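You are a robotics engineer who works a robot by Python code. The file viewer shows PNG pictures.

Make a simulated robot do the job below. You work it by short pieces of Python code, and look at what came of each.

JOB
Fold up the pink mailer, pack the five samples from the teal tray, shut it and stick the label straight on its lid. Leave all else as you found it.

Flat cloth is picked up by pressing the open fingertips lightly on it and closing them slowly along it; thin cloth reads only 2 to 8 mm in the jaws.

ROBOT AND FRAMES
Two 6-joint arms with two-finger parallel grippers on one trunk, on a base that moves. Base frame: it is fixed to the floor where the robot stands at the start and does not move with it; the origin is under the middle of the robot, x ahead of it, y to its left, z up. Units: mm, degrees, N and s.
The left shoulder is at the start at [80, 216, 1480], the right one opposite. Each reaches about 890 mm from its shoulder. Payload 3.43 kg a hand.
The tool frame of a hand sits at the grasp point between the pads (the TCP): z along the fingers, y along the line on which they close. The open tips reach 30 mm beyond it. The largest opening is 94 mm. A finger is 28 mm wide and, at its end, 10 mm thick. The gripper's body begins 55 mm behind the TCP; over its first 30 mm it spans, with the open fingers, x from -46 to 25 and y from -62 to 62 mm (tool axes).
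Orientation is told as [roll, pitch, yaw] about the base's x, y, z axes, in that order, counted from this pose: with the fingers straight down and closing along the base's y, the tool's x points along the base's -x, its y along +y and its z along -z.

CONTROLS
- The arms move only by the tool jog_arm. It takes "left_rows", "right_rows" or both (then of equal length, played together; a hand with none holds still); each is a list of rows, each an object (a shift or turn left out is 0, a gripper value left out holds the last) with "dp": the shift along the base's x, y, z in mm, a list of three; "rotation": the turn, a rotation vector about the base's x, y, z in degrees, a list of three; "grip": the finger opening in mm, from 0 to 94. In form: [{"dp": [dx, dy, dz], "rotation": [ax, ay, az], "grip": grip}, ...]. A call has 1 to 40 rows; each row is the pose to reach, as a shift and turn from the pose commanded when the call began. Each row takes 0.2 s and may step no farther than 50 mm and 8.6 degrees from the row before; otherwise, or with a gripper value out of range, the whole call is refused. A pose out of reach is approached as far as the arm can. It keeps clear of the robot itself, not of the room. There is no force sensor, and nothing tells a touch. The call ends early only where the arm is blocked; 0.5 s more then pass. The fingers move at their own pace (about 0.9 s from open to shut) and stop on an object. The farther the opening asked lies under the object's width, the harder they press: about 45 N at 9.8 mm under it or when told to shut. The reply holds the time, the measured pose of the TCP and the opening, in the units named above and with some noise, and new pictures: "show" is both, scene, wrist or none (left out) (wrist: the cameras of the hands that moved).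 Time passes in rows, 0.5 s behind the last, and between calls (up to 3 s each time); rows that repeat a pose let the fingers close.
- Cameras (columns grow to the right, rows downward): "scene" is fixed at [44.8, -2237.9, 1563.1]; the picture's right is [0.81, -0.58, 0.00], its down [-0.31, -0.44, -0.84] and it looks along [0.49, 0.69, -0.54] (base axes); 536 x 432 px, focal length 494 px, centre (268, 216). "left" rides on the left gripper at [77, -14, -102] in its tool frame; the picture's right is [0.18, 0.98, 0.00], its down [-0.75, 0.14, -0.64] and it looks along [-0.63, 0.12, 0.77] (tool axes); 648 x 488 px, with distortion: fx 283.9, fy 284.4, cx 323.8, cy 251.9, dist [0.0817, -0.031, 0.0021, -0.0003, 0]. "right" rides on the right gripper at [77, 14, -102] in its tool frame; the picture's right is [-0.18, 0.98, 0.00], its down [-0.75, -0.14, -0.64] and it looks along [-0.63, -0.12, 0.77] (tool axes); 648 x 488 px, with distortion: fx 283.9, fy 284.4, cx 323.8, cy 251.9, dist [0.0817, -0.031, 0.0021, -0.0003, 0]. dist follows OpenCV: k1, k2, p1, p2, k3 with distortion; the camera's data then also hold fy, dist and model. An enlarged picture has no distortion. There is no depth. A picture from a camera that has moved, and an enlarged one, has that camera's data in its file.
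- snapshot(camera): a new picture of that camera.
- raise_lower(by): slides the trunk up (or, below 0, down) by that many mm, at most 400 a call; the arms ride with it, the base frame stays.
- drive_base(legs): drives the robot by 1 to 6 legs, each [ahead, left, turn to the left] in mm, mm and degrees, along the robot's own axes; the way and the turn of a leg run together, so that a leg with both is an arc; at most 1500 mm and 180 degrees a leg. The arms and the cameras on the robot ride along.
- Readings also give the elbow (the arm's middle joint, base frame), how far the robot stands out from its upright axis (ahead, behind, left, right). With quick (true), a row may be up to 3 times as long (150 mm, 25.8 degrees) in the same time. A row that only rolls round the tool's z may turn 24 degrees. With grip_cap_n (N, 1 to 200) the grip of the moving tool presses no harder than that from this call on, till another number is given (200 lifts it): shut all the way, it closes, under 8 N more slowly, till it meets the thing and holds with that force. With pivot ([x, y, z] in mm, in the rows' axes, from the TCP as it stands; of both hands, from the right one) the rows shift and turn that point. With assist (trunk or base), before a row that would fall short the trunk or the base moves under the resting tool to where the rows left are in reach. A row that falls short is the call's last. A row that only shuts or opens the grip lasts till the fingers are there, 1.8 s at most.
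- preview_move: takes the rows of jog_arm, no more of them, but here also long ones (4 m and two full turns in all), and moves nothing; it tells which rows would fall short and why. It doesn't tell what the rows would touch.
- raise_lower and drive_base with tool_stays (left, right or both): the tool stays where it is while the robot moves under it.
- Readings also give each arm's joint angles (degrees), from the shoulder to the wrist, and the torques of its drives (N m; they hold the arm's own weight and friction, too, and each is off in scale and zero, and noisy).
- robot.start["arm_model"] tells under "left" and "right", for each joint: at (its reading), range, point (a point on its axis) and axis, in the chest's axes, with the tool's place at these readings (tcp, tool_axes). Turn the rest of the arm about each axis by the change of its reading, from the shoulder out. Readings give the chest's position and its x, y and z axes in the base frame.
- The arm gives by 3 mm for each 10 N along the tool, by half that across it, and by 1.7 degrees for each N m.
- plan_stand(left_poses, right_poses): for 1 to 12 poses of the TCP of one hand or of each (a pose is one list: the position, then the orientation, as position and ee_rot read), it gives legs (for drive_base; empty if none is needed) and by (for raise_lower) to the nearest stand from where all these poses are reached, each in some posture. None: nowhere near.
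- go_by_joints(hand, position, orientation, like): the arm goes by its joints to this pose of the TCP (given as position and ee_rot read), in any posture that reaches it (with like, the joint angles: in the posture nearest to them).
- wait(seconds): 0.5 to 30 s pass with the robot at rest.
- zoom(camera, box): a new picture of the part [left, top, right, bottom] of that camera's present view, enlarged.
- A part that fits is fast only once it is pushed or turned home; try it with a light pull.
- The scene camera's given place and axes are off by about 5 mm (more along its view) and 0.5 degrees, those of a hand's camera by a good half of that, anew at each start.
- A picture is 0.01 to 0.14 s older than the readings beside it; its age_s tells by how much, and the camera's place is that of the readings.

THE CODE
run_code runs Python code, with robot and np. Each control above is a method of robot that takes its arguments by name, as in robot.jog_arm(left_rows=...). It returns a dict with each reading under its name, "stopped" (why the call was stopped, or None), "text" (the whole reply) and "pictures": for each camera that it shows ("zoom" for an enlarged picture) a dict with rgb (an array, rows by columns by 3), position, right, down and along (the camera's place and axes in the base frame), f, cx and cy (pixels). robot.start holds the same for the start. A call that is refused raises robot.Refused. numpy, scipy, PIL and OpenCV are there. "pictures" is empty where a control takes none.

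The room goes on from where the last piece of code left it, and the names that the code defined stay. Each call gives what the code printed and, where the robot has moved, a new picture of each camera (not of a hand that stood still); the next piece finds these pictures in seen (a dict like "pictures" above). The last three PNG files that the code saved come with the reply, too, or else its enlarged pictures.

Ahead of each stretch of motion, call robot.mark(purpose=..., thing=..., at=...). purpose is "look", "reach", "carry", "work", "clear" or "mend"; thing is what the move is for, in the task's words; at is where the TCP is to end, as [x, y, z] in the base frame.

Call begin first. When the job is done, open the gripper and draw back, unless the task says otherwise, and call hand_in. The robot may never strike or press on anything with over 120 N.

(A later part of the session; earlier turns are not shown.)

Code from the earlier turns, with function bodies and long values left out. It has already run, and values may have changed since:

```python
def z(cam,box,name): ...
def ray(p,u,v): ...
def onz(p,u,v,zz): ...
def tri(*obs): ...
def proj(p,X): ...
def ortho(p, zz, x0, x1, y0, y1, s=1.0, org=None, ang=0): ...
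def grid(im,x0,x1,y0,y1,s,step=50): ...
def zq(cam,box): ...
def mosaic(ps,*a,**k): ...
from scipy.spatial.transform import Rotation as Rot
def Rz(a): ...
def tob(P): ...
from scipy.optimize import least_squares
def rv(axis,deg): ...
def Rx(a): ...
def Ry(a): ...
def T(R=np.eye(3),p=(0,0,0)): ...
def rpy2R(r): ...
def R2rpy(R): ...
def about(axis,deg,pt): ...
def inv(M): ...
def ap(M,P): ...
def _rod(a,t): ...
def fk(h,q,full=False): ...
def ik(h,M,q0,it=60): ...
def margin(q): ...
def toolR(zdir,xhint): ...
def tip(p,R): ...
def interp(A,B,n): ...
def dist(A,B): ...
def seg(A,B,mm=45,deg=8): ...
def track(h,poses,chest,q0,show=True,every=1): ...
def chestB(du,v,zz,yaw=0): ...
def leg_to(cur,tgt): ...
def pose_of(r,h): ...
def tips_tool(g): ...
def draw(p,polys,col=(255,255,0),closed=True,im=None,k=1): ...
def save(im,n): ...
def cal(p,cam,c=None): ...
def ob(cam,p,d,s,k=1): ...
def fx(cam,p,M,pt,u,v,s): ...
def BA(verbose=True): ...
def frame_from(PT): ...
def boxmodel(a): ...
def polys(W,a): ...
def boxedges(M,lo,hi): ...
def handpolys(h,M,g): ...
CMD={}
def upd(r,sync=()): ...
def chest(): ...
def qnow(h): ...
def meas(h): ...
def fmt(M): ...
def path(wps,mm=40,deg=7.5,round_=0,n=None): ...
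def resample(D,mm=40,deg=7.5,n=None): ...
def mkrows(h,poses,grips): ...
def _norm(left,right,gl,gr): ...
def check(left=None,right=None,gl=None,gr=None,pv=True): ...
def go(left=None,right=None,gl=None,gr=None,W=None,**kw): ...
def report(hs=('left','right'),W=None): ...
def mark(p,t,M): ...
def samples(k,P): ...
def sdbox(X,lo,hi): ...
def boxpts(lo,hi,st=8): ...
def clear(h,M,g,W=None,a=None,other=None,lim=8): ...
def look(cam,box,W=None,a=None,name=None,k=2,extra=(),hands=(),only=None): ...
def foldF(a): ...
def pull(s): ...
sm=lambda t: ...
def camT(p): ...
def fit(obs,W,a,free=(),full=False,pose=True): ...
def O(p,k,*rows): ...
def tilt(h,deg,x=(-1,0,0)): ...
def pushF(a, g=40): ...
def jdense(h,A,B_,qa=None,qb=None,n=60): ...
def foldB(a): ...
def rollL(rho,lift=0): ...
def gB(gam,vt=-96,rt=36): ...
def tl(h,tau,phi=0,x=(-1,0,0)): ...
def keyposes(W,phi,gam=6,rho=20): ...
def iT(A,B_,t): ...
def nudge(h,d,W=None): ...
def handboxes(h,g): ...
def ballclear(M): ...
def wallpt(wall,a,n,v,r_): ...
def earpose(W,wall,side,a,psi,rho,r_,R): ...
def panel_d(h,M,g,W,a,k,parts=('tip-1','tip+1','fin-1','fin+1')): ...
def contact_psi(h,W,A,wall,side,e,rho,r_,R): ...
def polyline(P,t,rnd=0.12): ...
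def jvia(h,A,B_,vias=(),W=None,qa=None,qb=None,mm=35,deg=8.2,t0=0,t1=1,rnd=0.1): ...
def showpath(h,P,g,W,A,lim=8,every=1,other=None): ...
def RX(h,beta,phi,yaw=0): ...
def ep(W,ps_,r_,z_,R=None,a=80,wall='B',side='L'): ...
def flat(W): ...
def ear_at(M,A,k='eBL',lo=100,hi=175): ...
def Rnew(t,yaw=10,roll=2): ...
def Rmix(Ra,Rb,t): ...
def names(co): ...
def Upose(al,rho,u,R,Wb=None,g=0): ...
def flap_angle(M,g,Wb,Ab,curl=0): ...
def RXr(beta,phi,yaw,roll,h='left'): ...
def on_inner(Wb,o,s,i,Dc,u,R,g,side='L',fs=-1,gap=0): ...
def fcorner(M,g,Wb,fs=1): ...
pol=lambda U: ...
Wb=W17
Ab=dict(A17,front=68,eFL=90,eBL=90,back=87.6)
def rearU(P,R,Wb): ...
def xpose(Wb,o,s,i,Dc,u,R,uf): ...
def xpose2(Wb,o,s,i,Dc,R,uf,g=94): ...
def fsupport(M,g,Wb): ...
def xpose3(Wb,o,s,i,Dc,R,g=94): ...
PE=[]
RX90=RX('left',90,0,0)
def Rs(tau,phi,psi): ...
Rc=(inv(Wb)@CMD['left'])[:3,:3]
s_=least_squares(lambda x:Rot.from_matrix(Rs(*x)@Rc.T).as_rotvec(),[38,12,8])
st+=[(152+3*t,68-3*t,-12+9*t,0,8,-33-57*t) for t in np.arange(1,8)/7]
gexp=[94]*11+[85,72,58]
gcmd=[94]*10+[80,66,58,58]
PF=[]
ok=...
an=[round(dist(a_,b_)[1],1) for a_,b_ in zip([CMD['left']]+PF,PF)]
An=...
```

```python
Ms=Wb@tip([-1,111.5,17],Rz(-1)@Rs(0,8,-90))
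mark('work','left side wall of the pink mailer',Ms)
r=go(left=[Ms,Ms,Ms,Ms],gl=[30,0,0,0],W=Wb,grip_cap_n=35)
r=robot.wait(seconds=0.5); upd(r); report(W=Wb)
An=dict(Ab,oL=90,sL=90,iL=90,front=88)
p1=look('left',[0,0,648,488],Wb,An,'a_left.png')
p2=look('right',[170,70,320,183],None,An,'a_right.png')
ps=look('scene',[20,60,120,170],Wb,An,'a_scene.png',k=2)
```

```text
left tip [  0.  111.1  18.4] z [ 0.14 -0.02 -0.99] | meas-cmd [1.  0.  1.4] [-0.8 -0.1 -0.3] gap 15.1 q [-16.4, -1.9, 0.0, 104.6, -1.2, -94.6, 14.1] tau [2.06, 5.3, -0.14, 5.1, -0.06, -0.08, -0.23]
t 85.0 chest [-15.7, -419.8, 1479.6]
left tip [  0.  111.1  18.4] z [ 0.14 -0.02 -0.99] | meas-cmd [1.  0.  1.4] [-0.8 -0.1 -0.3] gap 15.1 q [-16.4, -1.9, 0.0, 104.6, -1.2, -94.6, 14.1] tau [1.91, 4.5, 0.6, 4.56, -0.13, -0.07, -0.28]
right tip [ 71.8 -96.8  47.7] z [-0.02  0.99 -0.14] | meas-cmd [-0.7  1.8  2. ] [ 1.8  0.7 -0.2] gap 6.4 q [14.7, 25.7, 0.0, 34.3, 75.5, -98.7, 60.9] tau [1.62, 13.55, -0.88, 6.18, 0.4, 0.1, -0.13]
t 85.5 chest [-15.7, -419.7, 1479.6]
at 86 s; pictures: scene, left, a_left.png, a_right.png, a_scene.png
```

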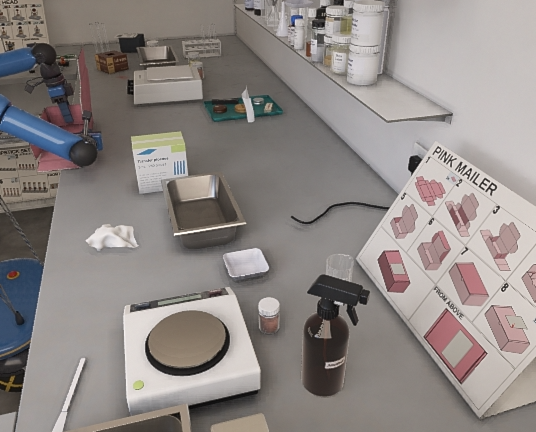

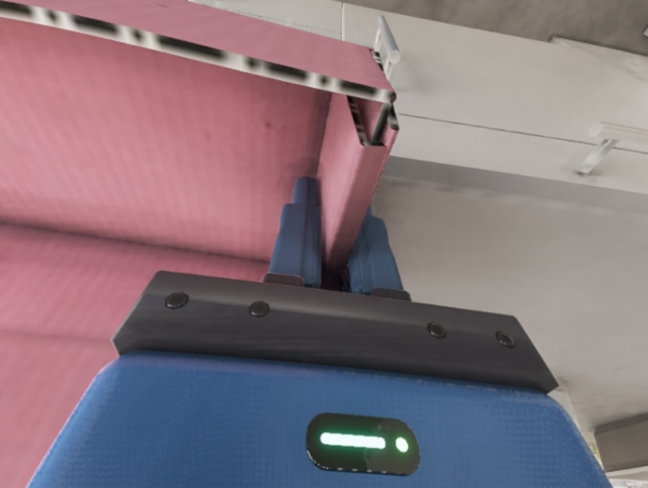

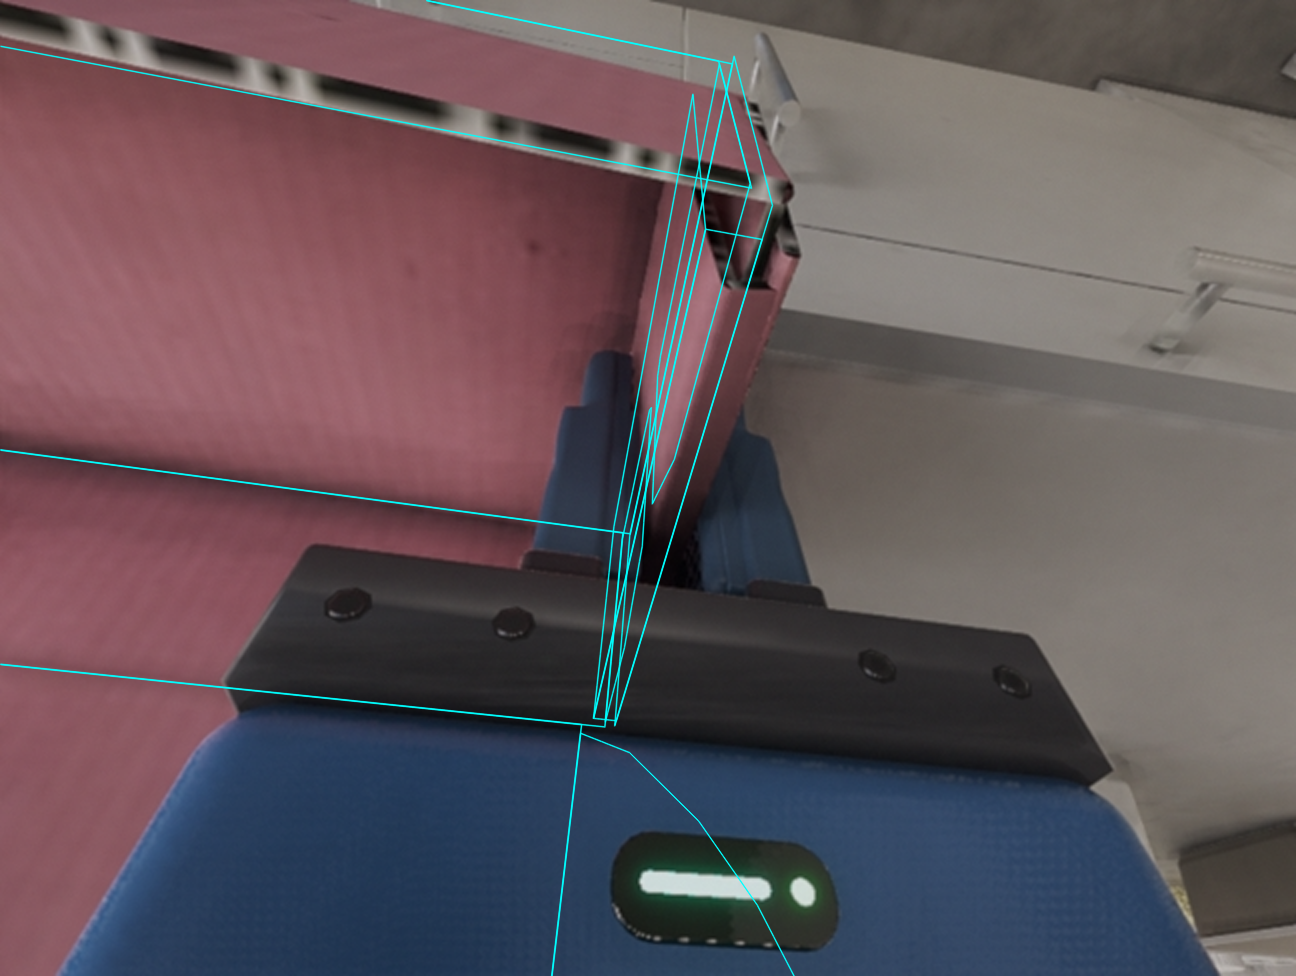

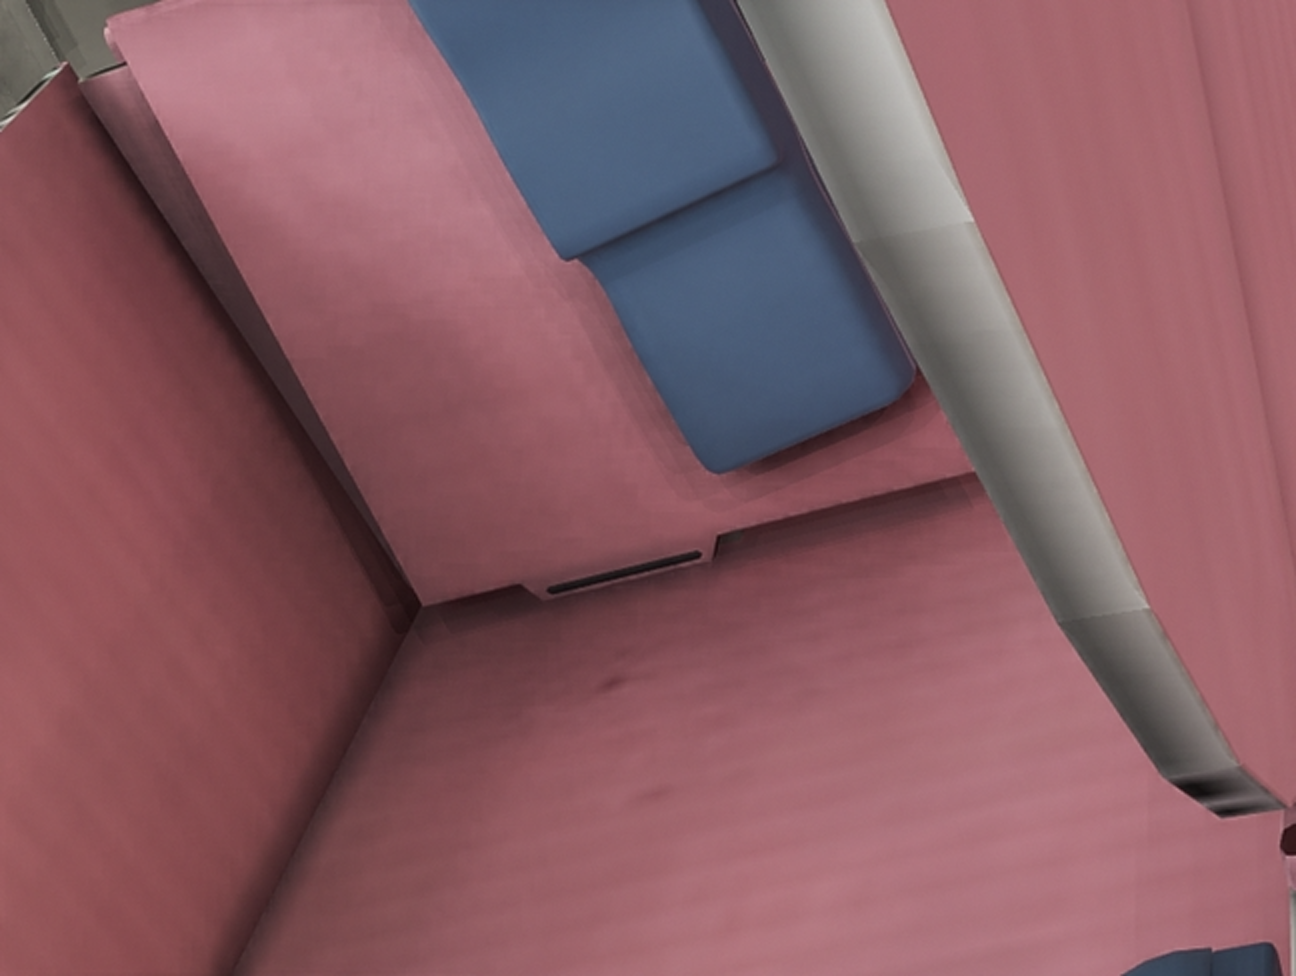

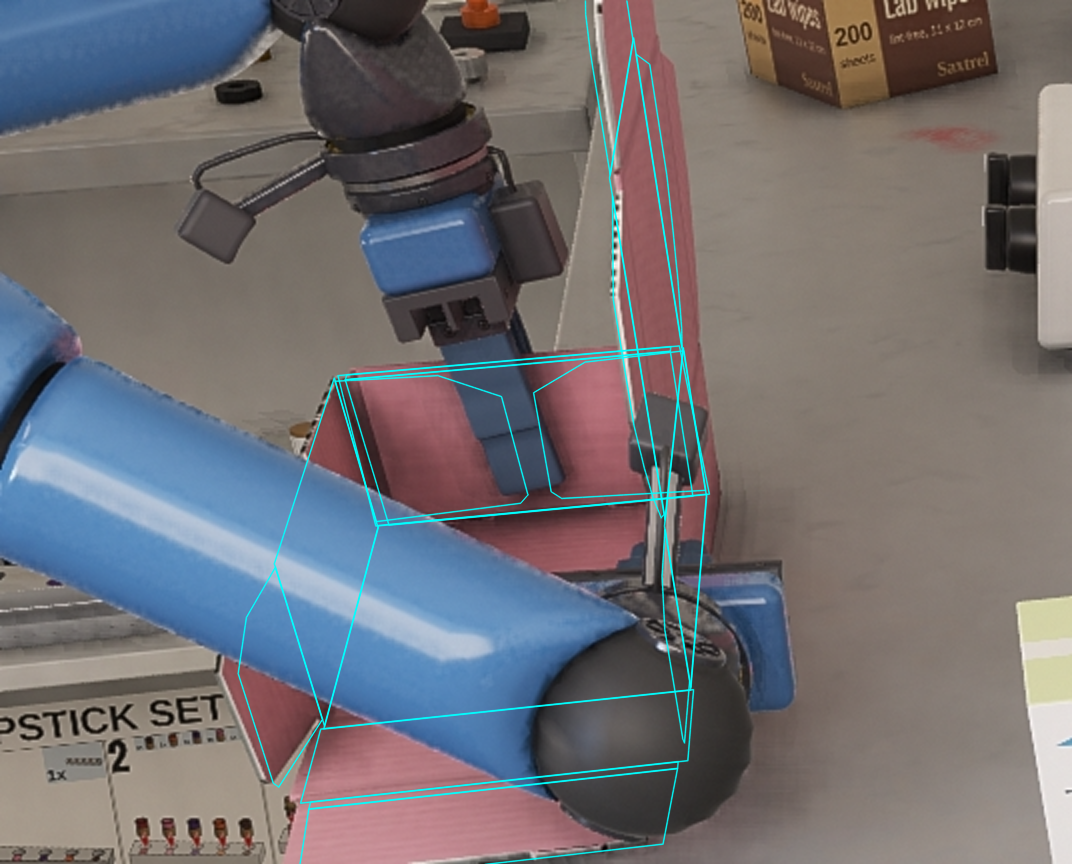

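```python
Ms=Wb@tip([-1,111.5,19.5],Rz(-1)@Rs(0,8,-90))
r=go(left=[Ms,Ms,Ms],gl=[0,0,0],W=Wb,grip_cap_n=200)
print(r['text'])
p1=look('left',[260,30,460,180],None,An,'a_left.png')
p2=look('right',[170,70,320,183],None,An,'a_right.png')
```

```text
left tip [ -0.4 111.   18.5] z [ 0.14 -0.01 -0.99] | meas-cmd [ 0.7 -0.4 -1. ] [-0.2  0.1 -0.2] gap 12.7 q [-16.7, -1.6, 0.0, 104.4, -1.8, -95.2, 14.4] tau [2.14, 7.41, 0.35, 8.18, 0.08, 0.51, -0.15]
t 86.7 chest [-15.7, -420.3, 1479.6]
time_s: 86.7
left_position: [434.5, -459.0, 946.8]
left_ee_rot: [-0.2, -7.9, -21.6]
left_finger_gap: 12.7
left_joint angles: [-16.7, -1.6, 0.0, 104.4, -1.8, -95.2, 14.4]
left_joint torques: [2.14, 7.41, 0.35, 8.18, 0.08, 0.51, -0.15]
left_elbow: [151.5, -258.7, 1118.5]
right_position: [423.9, -711.6, 949.9]
right_ee_rot: [-19.1, 81.4, -128.7]
right_finger_gap: 6.4
right_joint angles: [14.8, 25.7, 0.0, 34.7, 75.3, -98.7, 61.0]
right_joint torques: [0.32, 12.18, -0.91, 5.3, 0.27, -0.1, -0.1]
right_elbow: [144.5, -756.2, 1170.0]
left joints allow a turn about the tool's z of: [180.0, -150.0]
trunk travel left (down, up): [-811.0, 29.0]
robot x, y, heading: [-16.6, -421.8, -19.5]
stands out: [566.0, 395.0, 355.0, 376.0]
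chest position: [-15.7, -420.3, 1479.6]
chest axes: [[0.942, -0.3356, 0.0], [0.3356, 0.942, 0.0002], [-0.0001, -0.0002, 1.0]]
at 87 s; pictures: scene, a_left.png, a_right.png
```

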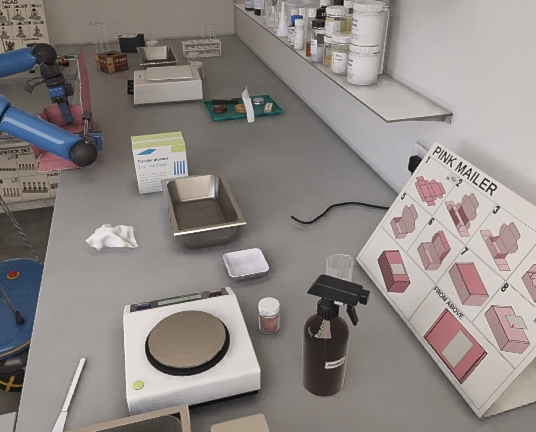

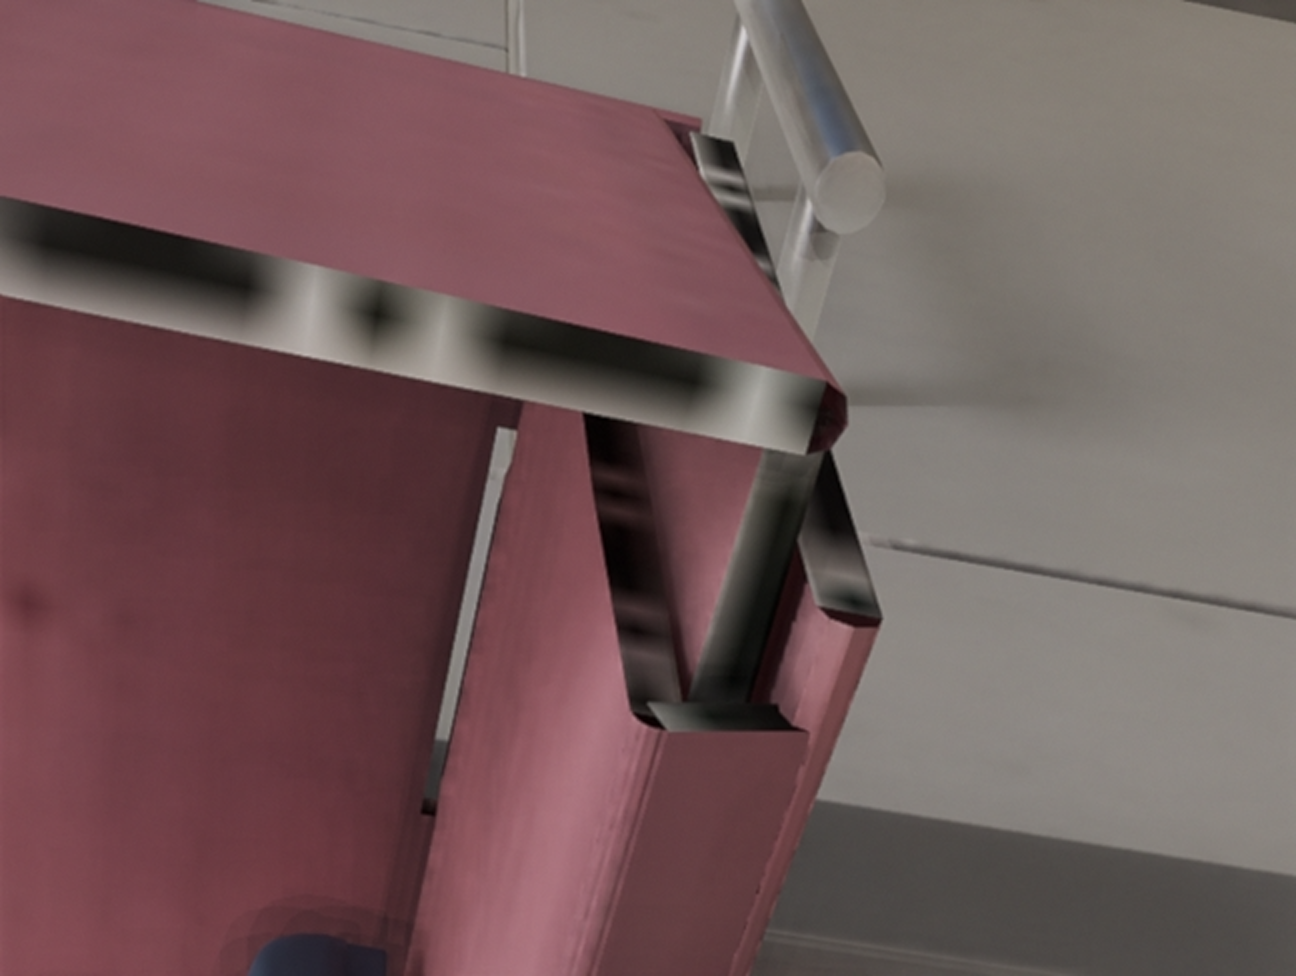

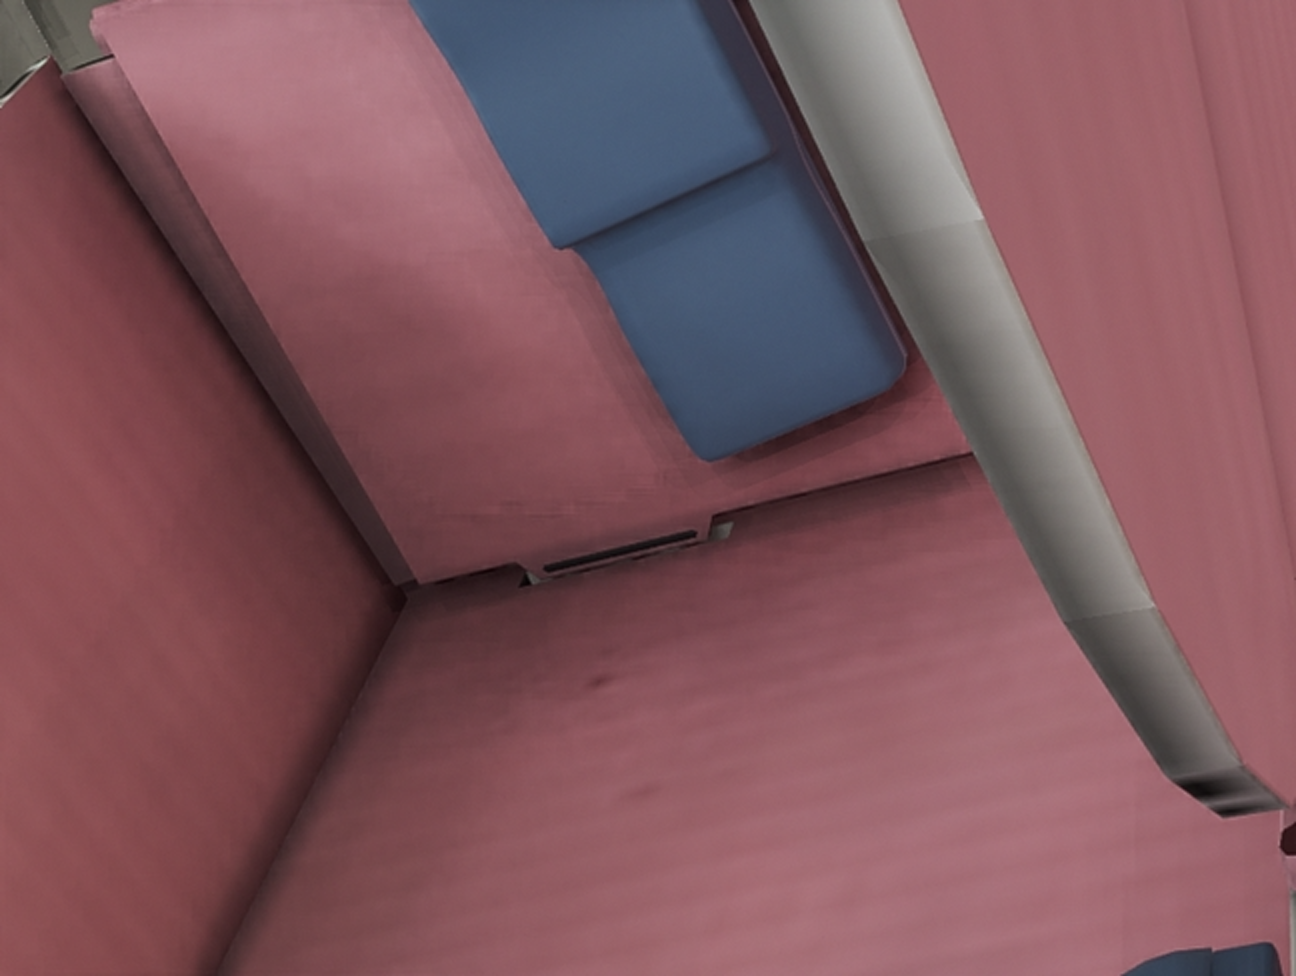

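```python
def dn(M,d): return T(p=[0,0,-d])@M
mark('work','left side wall of the pink mailer',dn(Ms,13))
r=go(left=[dn(Ms,2),dn(Ms,6),dn(Ms,10),dn(Ms,13)],gl=0,W=Wb,grip_cap_n=22)
p1=look('left',[260,30,460,180],None,An,'a_left.png')
p2=look('right',[170,70,320,183],None,An,'a_right.png')
```

```text
left tip [  0.3 110.8  18.3] z [ 0.15 -0.   -0.99] | meas-cmd [ 1.1 -0.7 11.8] [-0.  -0.4 -0.4] gap 13.5 q [-16.7, -1.5, 0.0, 103.8, -2.0, -94.3, 14.2] tau [0.79, 0.46, 0.24, -2.57, 0.7, 0.7, -0.02]
t 87.9 chest [-19.2, -418.4, 1479.6]
at 88 s; pictures: scene, a_left.png, a_right.png
```

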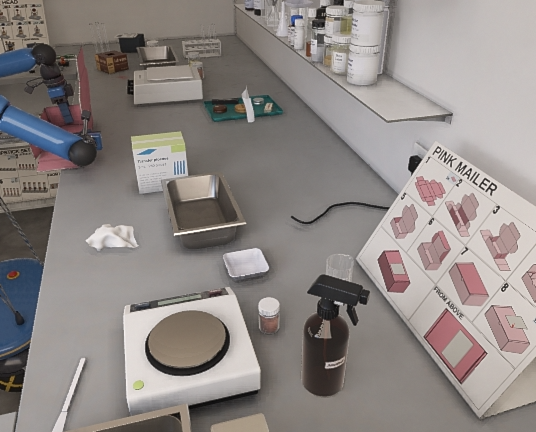

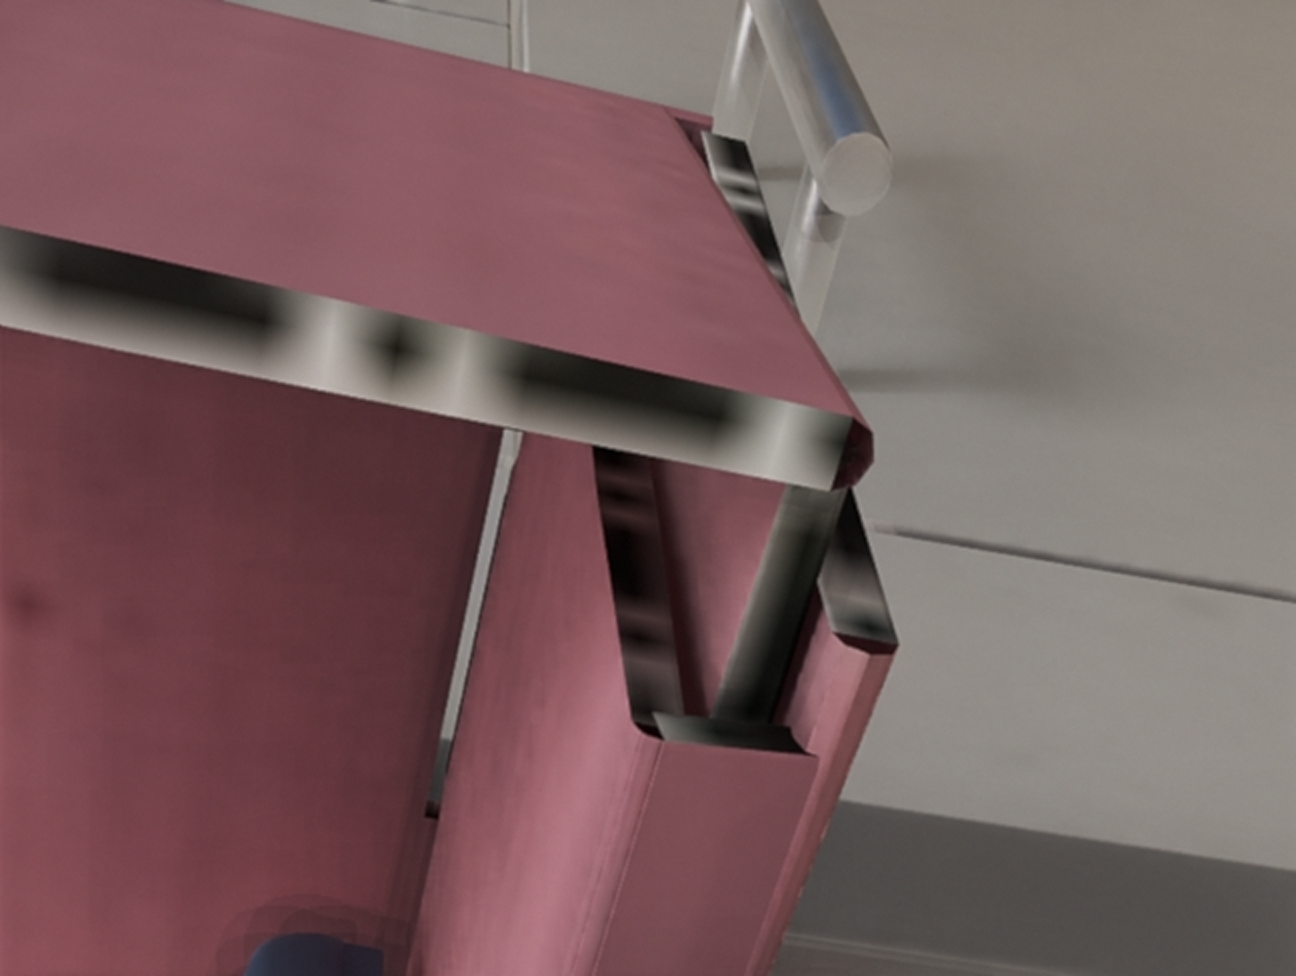

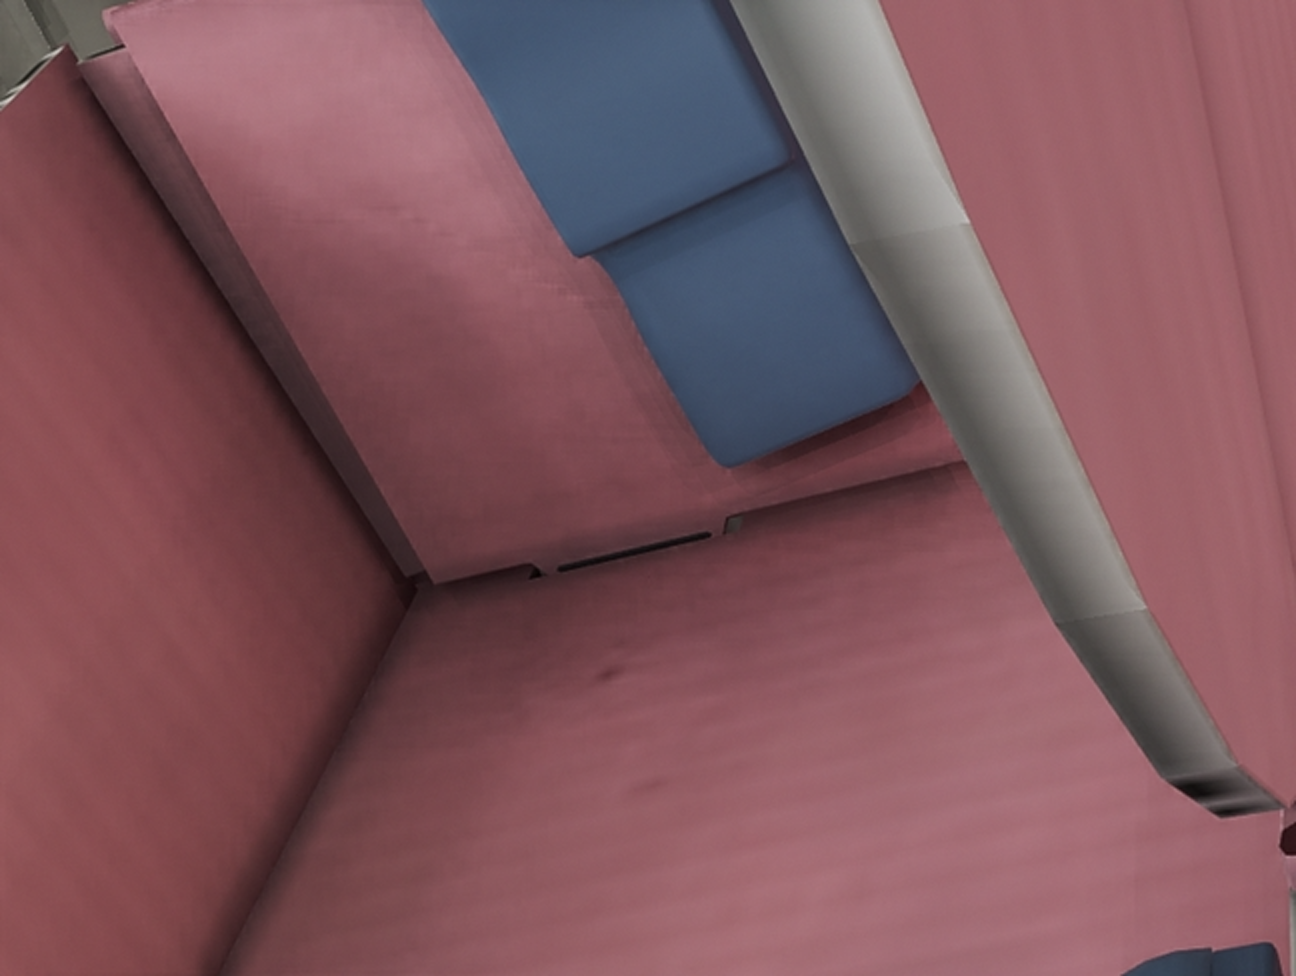

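```python
print([k for k in r.keys()]); print(r['text'][:200])
r=go(left=[dn(Ms,16),dn(Ms,18)],gl=0,W=Wb,grip_cap_n=20)
print(r['text'])
p1=look('left',[260,30,460,180],None,An,'a_left.png')
p2=look('right',[170,70,320,183],None,An,'a_right.png')
```

```text
['stopped', 'text', 'time_s', 'left_position', 'left_ee_rot', 'left_finger_gap', 'left_joint angles', 'left_joint torques', 'left_elbow', 'right_position', 'right_ee_rot', 'right_finger_gap', 'right_joint angles', 'right_joint torques', 'right_elbow', "left joints allow a turn about the tool's z of", 'trunk travel left (down, up)', 'robot x, y, heading', 'stands out', 'chest position', 'chest axes', 'pictures']
time_s: 87.9
left_position: [434.8, -459.4, 946.6]
left_ee_rot: [0.0, -8.4, -21.8]
left_finger_gap: 13.5
left_joint angles: [-16.7, -1.5, 0.0, 103.8, -2.0, -94.3, 14.2]
left_joint torques: [0.79, 0.46
left tip [  0.  109.9  11.4] z [ 0.15 -0.01 -0.99] | meas-cmd [ 0.8 -1.5  9.9] [-0.2 -0.5 -0.2] gap 13.5 q [-16.7, -1.6, 0.0, 102.7, -1.9, -93.1, 14.5] tau [1.22, 1.8, -0.32, -1.17, 0.52, 0.41, -0.23]
t 89.0 chest [-18.7, -418.5, 1479.4]
time_s: 89.0
left_position: [434.2, -460.0, 939.7]
left_ee_rot: [-0.2, -8.5, -21.6]
left_finger_gap: 13.5
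left_joint angles: [-16.7, -1.6, 0.0, 102.7, -1.9, -93.1, 14.5]
left_joint torques: [1.22, 1.8, -0.32, -1.17, 0.52, 0.41, -0.23]
left_elbow: [151.5, -258.7, 1118.5]
right_position: [423.0, -711.2, 951.6]
right_ee_rot: [-17.4, 81.2, -127.0]
right_finger_gap: 6.4
right_joint angles: [14.8, 25.6, 0.0, 34.9, 75.2, -98.6, 61.0]
right_joint torques: [-0.41, 11.37, -0.88, 5.2, 0.33, -0.25, -0.03]
right_elbow: [140.5, -753.8, 1168.1]
left joints allow a turn about the tool's z of: [180.0, -150.0]
trunk travel left (down, up): [-811.0, 29.0]
robot x, y, heading: [-16.5, -421.8, -19.5]
stands out: [564.0, 395.0, 355.0, 377.0]
chest position: [-18.7, -418.5, 1479.4]
chest axes: [[0.942, -0.3355, 0.0021], [0.3355, 0.942, 0.0003], [-0.002, 0.0004, 1.0]]
at 89 s; pictures: scene, left, a_left.png, a_right.png
```

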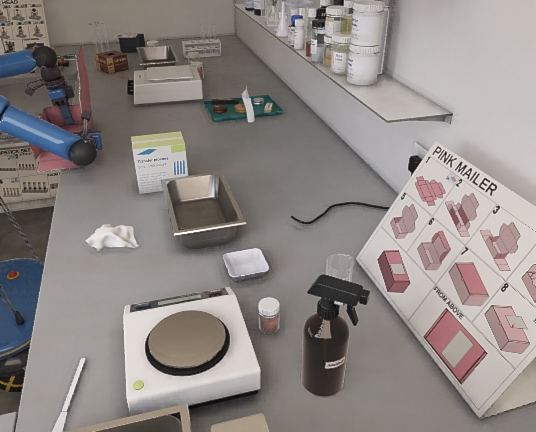

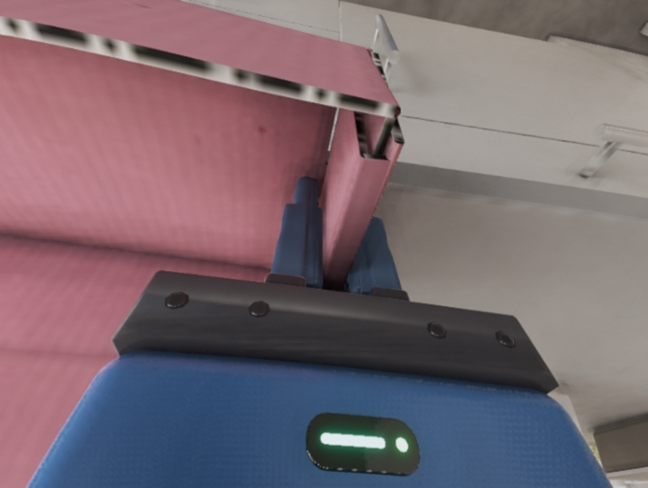

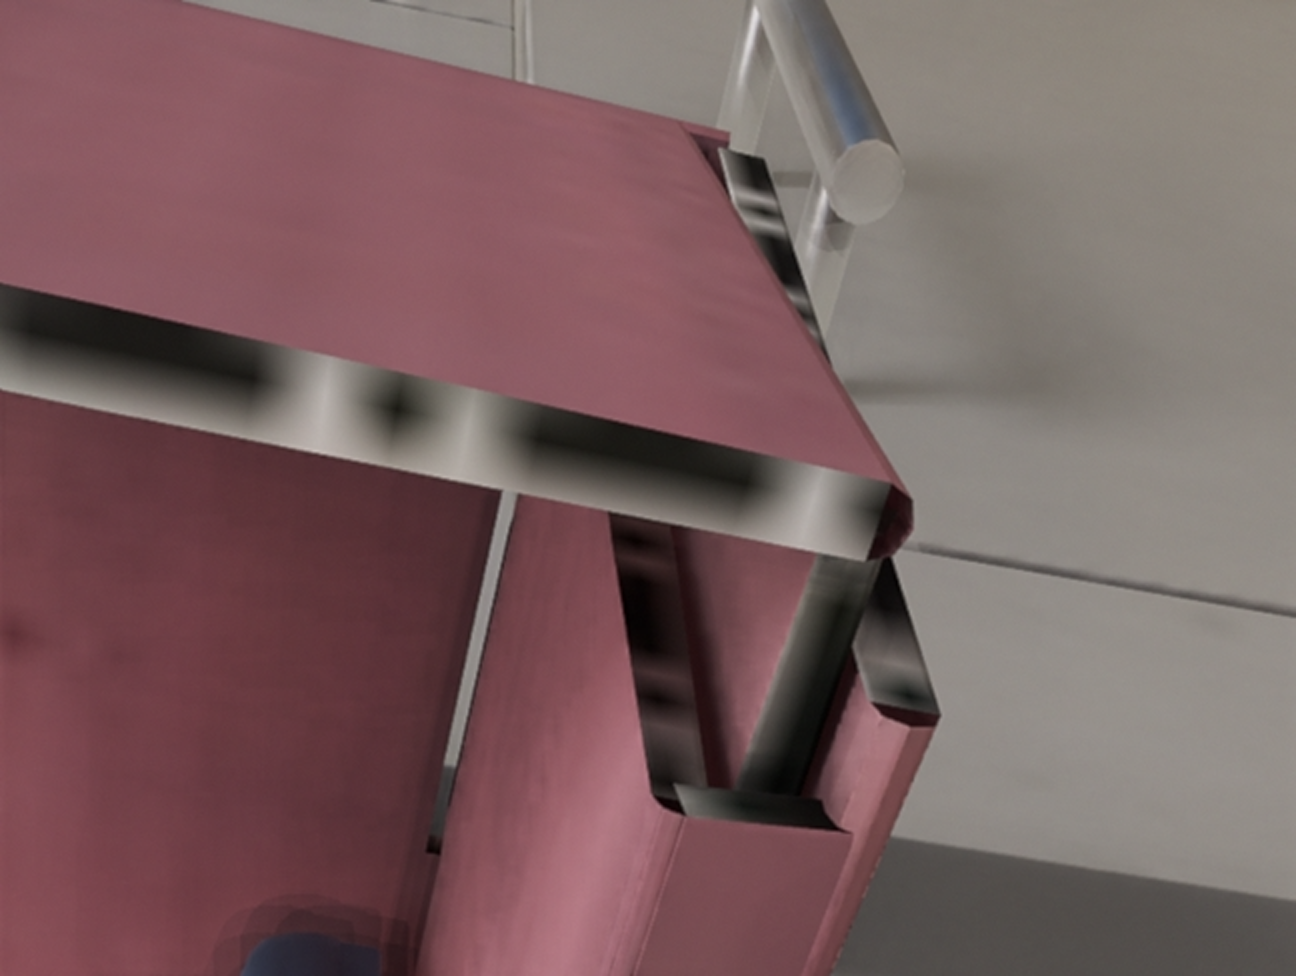

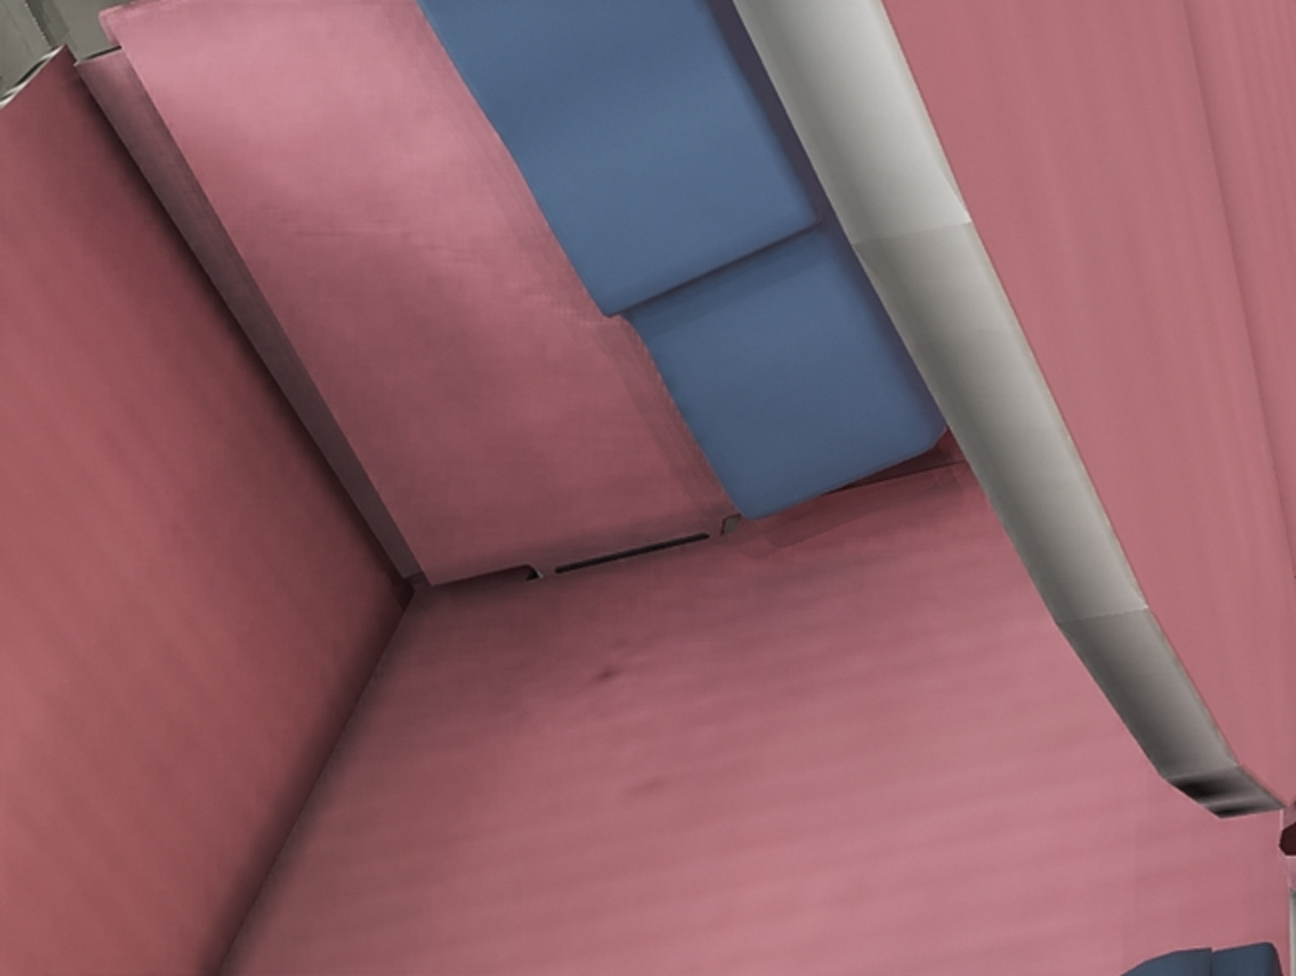

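```python
r=go(left=[dn(Ms,18),dn(Ms,22),dn(Ms,26),dn(Ms,29)],gl=0,W=Wb,grip_cap_n=38)
p1=look('left',[260,30,460,180],None,An,'a_left.png')
p2=look('right',[170,70,320,183],None,An,'a_right.png')
```

```text
left tip [  0.8 111.7  11.4] z [ 0.15 -0.01 -0.99] | meas-cmd [ 1.5  0.3 20.9] [-0.1 -0.5 -0.7] gap 12.9 q [-16.5, -1.4, 0.0, 102.1, -1.9, -92.6, 13.8] tau [1.08, -4.82, 0.4, -10.43, 0.56, 0.33, 0.14]
t 89.9 chest [-22.7, -418.5, 1480.3]
at 90 s; pictures: scene, a_left.png, a_right.png
```

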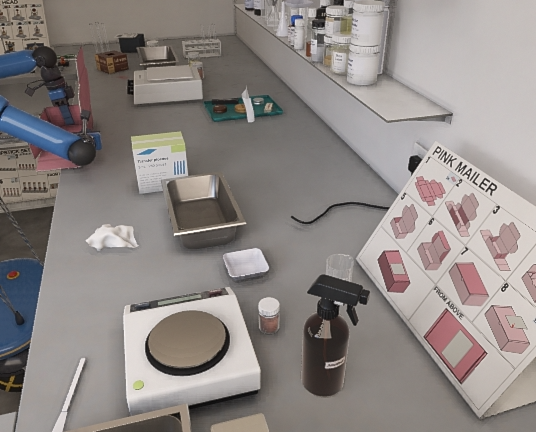

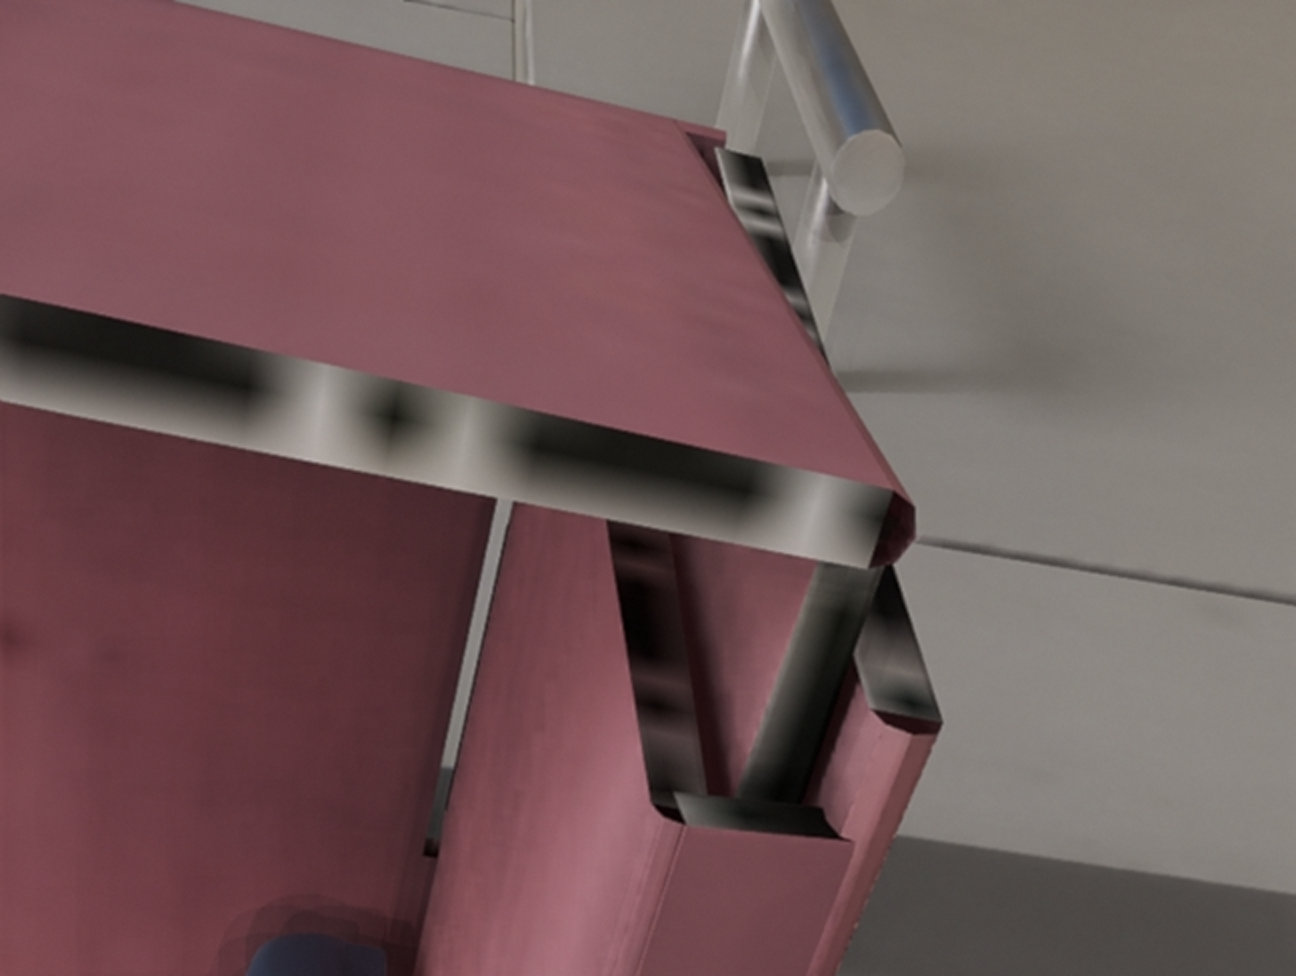

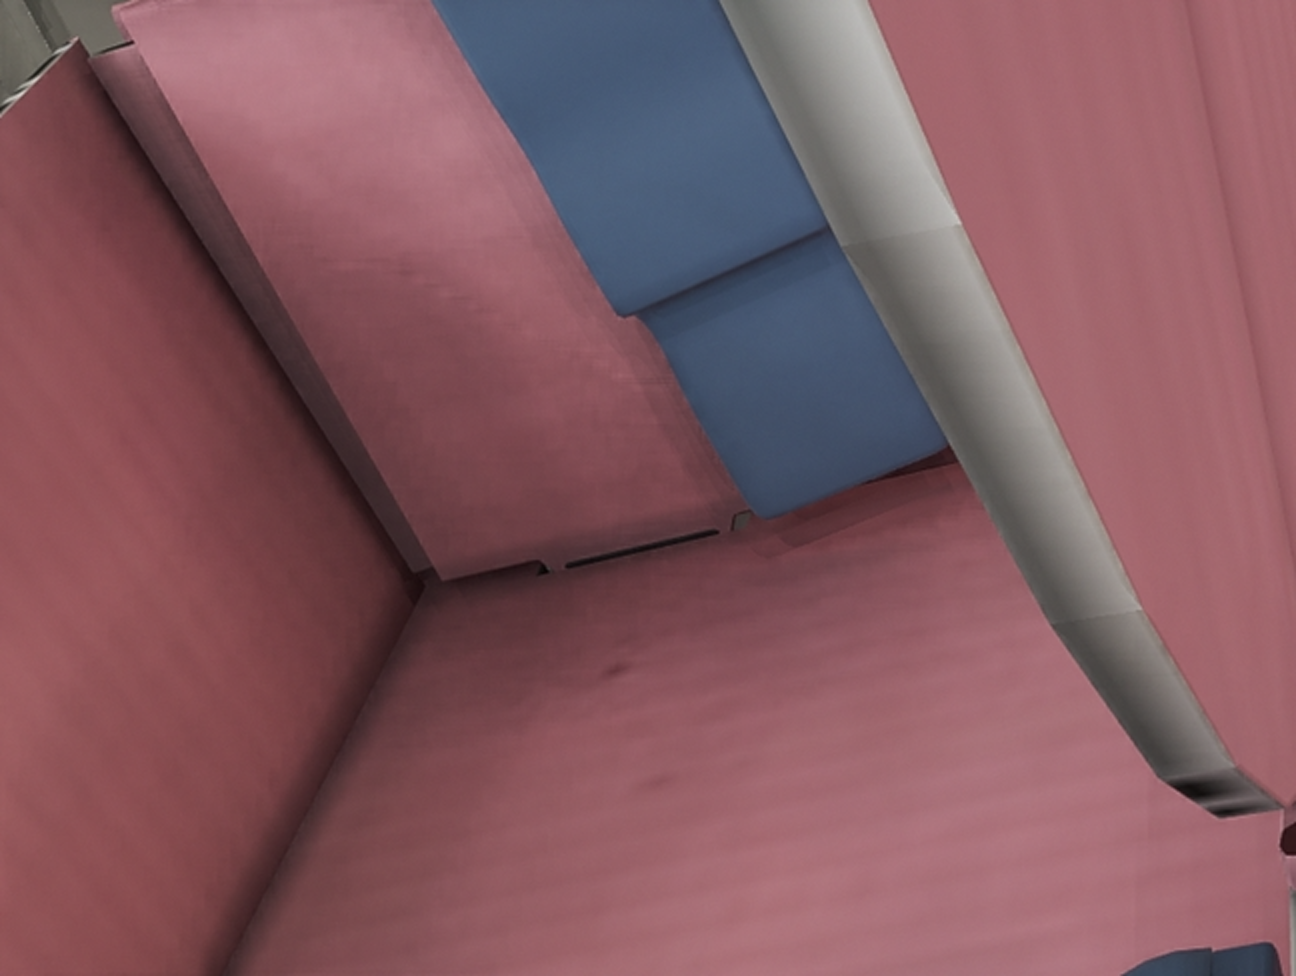

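```python
ps=look('scene',[20,60,120,170],Wb,An,None)
p2=look('right',[0,0,648,488],Wb,An,None)
Lm=inv(Wb)@meas('left')
W18=Wb@about([0,0,1],-1.6,[73,-110,0])
print(np.round(ap(inv(W18)@meas('left'),[0,0,30]),1))
A18=dict(front=85,back=86,eFL=90,eBL=90,oL=90,sL=88,iL=92,eFR=-9,eBR=0)
p2=look('right',[0,0,648,488],W18,A18,'a_right.png')
ps=look('scene',[20,60,120,170],W18,A18,'a_scene.png')
def on_ear(Wb,A,k,e,rho,r_,R,g,fs,gap=0):
    """finger fs pushes the outside face of ear k at radius rho, height r_"""
    su=1 if k[1]=='B' else -1; sv=1 if k[2]=='L' else -1
    Mk=boxmodel(dict(A,**{k:e}))[k][0]; n=Mk[:3,2]
    P=ap(Mk,[su*(71.5+r_),sv*(110.3+rho),0])
    c=np.array([0,fs*(g/2+5),30.])
    cor=np.array([[x,fs*(g/2+y),29] for x in(-13,13) for y in(1,9)]+[[x,fs*(g/2+12.5),8] for x in(-13,13)])
    off=((cor-c)@R.T@n).max()+1+gap
    return Wb@T(R,P-n*off-R@c)
RE=RX('right',10,0,0); print(np.round(RE,2))
MRc=inv(W18)@CMD['right']; print(np.round(MRc,2))
P0=[W18@T(Rmix(MRc[:3,:3],RE,t),MRc[:3,3]+np.array([0,-54*t,4*t+1])) for t in (0,.35,.7)]
PB=[on_ear(W18,A18,'eBR',e,np.interp(e,[0,90,155],[50,52,54]),40,RE,24,1) for e in (0,12,26,42,58,74,90,106,122,136,147,155)]
for M in P0: print(np.round(ap(inv(W18)@M,[0,0,30])),clear('right',M,24,W18,A18,lim=9))
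for M,e in zip(PB,(0,12,26,42,58,74,90,106,122,136,147,155)):
    print(e,np.round(ap(inv(W18)@M,[0,0,30])),clear('right',M,24,W18,dict(A18,eBR=e),lim=10,other=(meas('left'),13)))
check(right=P0+PB,gr=24)
```

```text
[ -5.4 109.6  11.4]
[[ 0.    1.    0.  ]
 [ 0.17  0.    0.98]
 [ 0.98  0.   -0.17]]
[[   0.03    1.     -0.05   73.59]
 [   0.17    0.04    0.98 -128.29]
 [   0.98   -0.04   -0.17   49.9 ]
 [   0.      0.      0.      1.  ]]
[ 72. -99.  46.] {'tip+1/back': 7.8, 'tip+1/eBR': 8.2, 'fin+1/eBR': 8.5, 'rail/eBR': 5.0}
[  73. -118.   47.] {'tip+1/eBR': 8.0, 'fin+1/eBR': 8.4}
[  73. -137.   49.] {'tip+1/eBR': 8.2, 'fin+1/eBR': 8.2}
0 [  65. -160.   41.] {'tip+1/eBR': -0.2, 'fin+1/eBR': 2.0}
12 [  54. -161.   41.] {'tip+1/eBR': 0.3, 'fin+1/eBR': 5.7}
26 [  42. -159.   42.] {'tip+1/eBR': -0.2}
42 [  28. -153.   43.] {'tip+1/eBR': 0.3}
58 [  17. -143.   44.] {'tip+1/eBR': 0.5}
74 [   9. -129.   45.] {'tip+1/eBR': -0.3}
90 [   5. -114.   45.] {'tip+1/eBR': -0.1}
106 [   6. -100.   45.] {'tip+1/eBR': 0.4}
122 [ 10. -87.  45.] {'tip+1/eBR': 0.0}
136 [ 16. -76.  44.] {'tip+1/eBR': -0.3}
147 [ 23. -68.  44.] {'tip+1/eBR': 0.0, 'fin+1/eBR': 6.6}
155 [ 29. -64.  43.] {'tip+1/eBR': -0.1, 'fin+1/eBR': 3.7}
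right 15 rows; margin 10 maxstep [3. 4. 6. 2. 2. 3.] err 0.0 end [ 11.  12.  56.  77. -94.  67.]
every row is in reach
at 90 s; pictures: scene, a_right.png, a_scene.png
```

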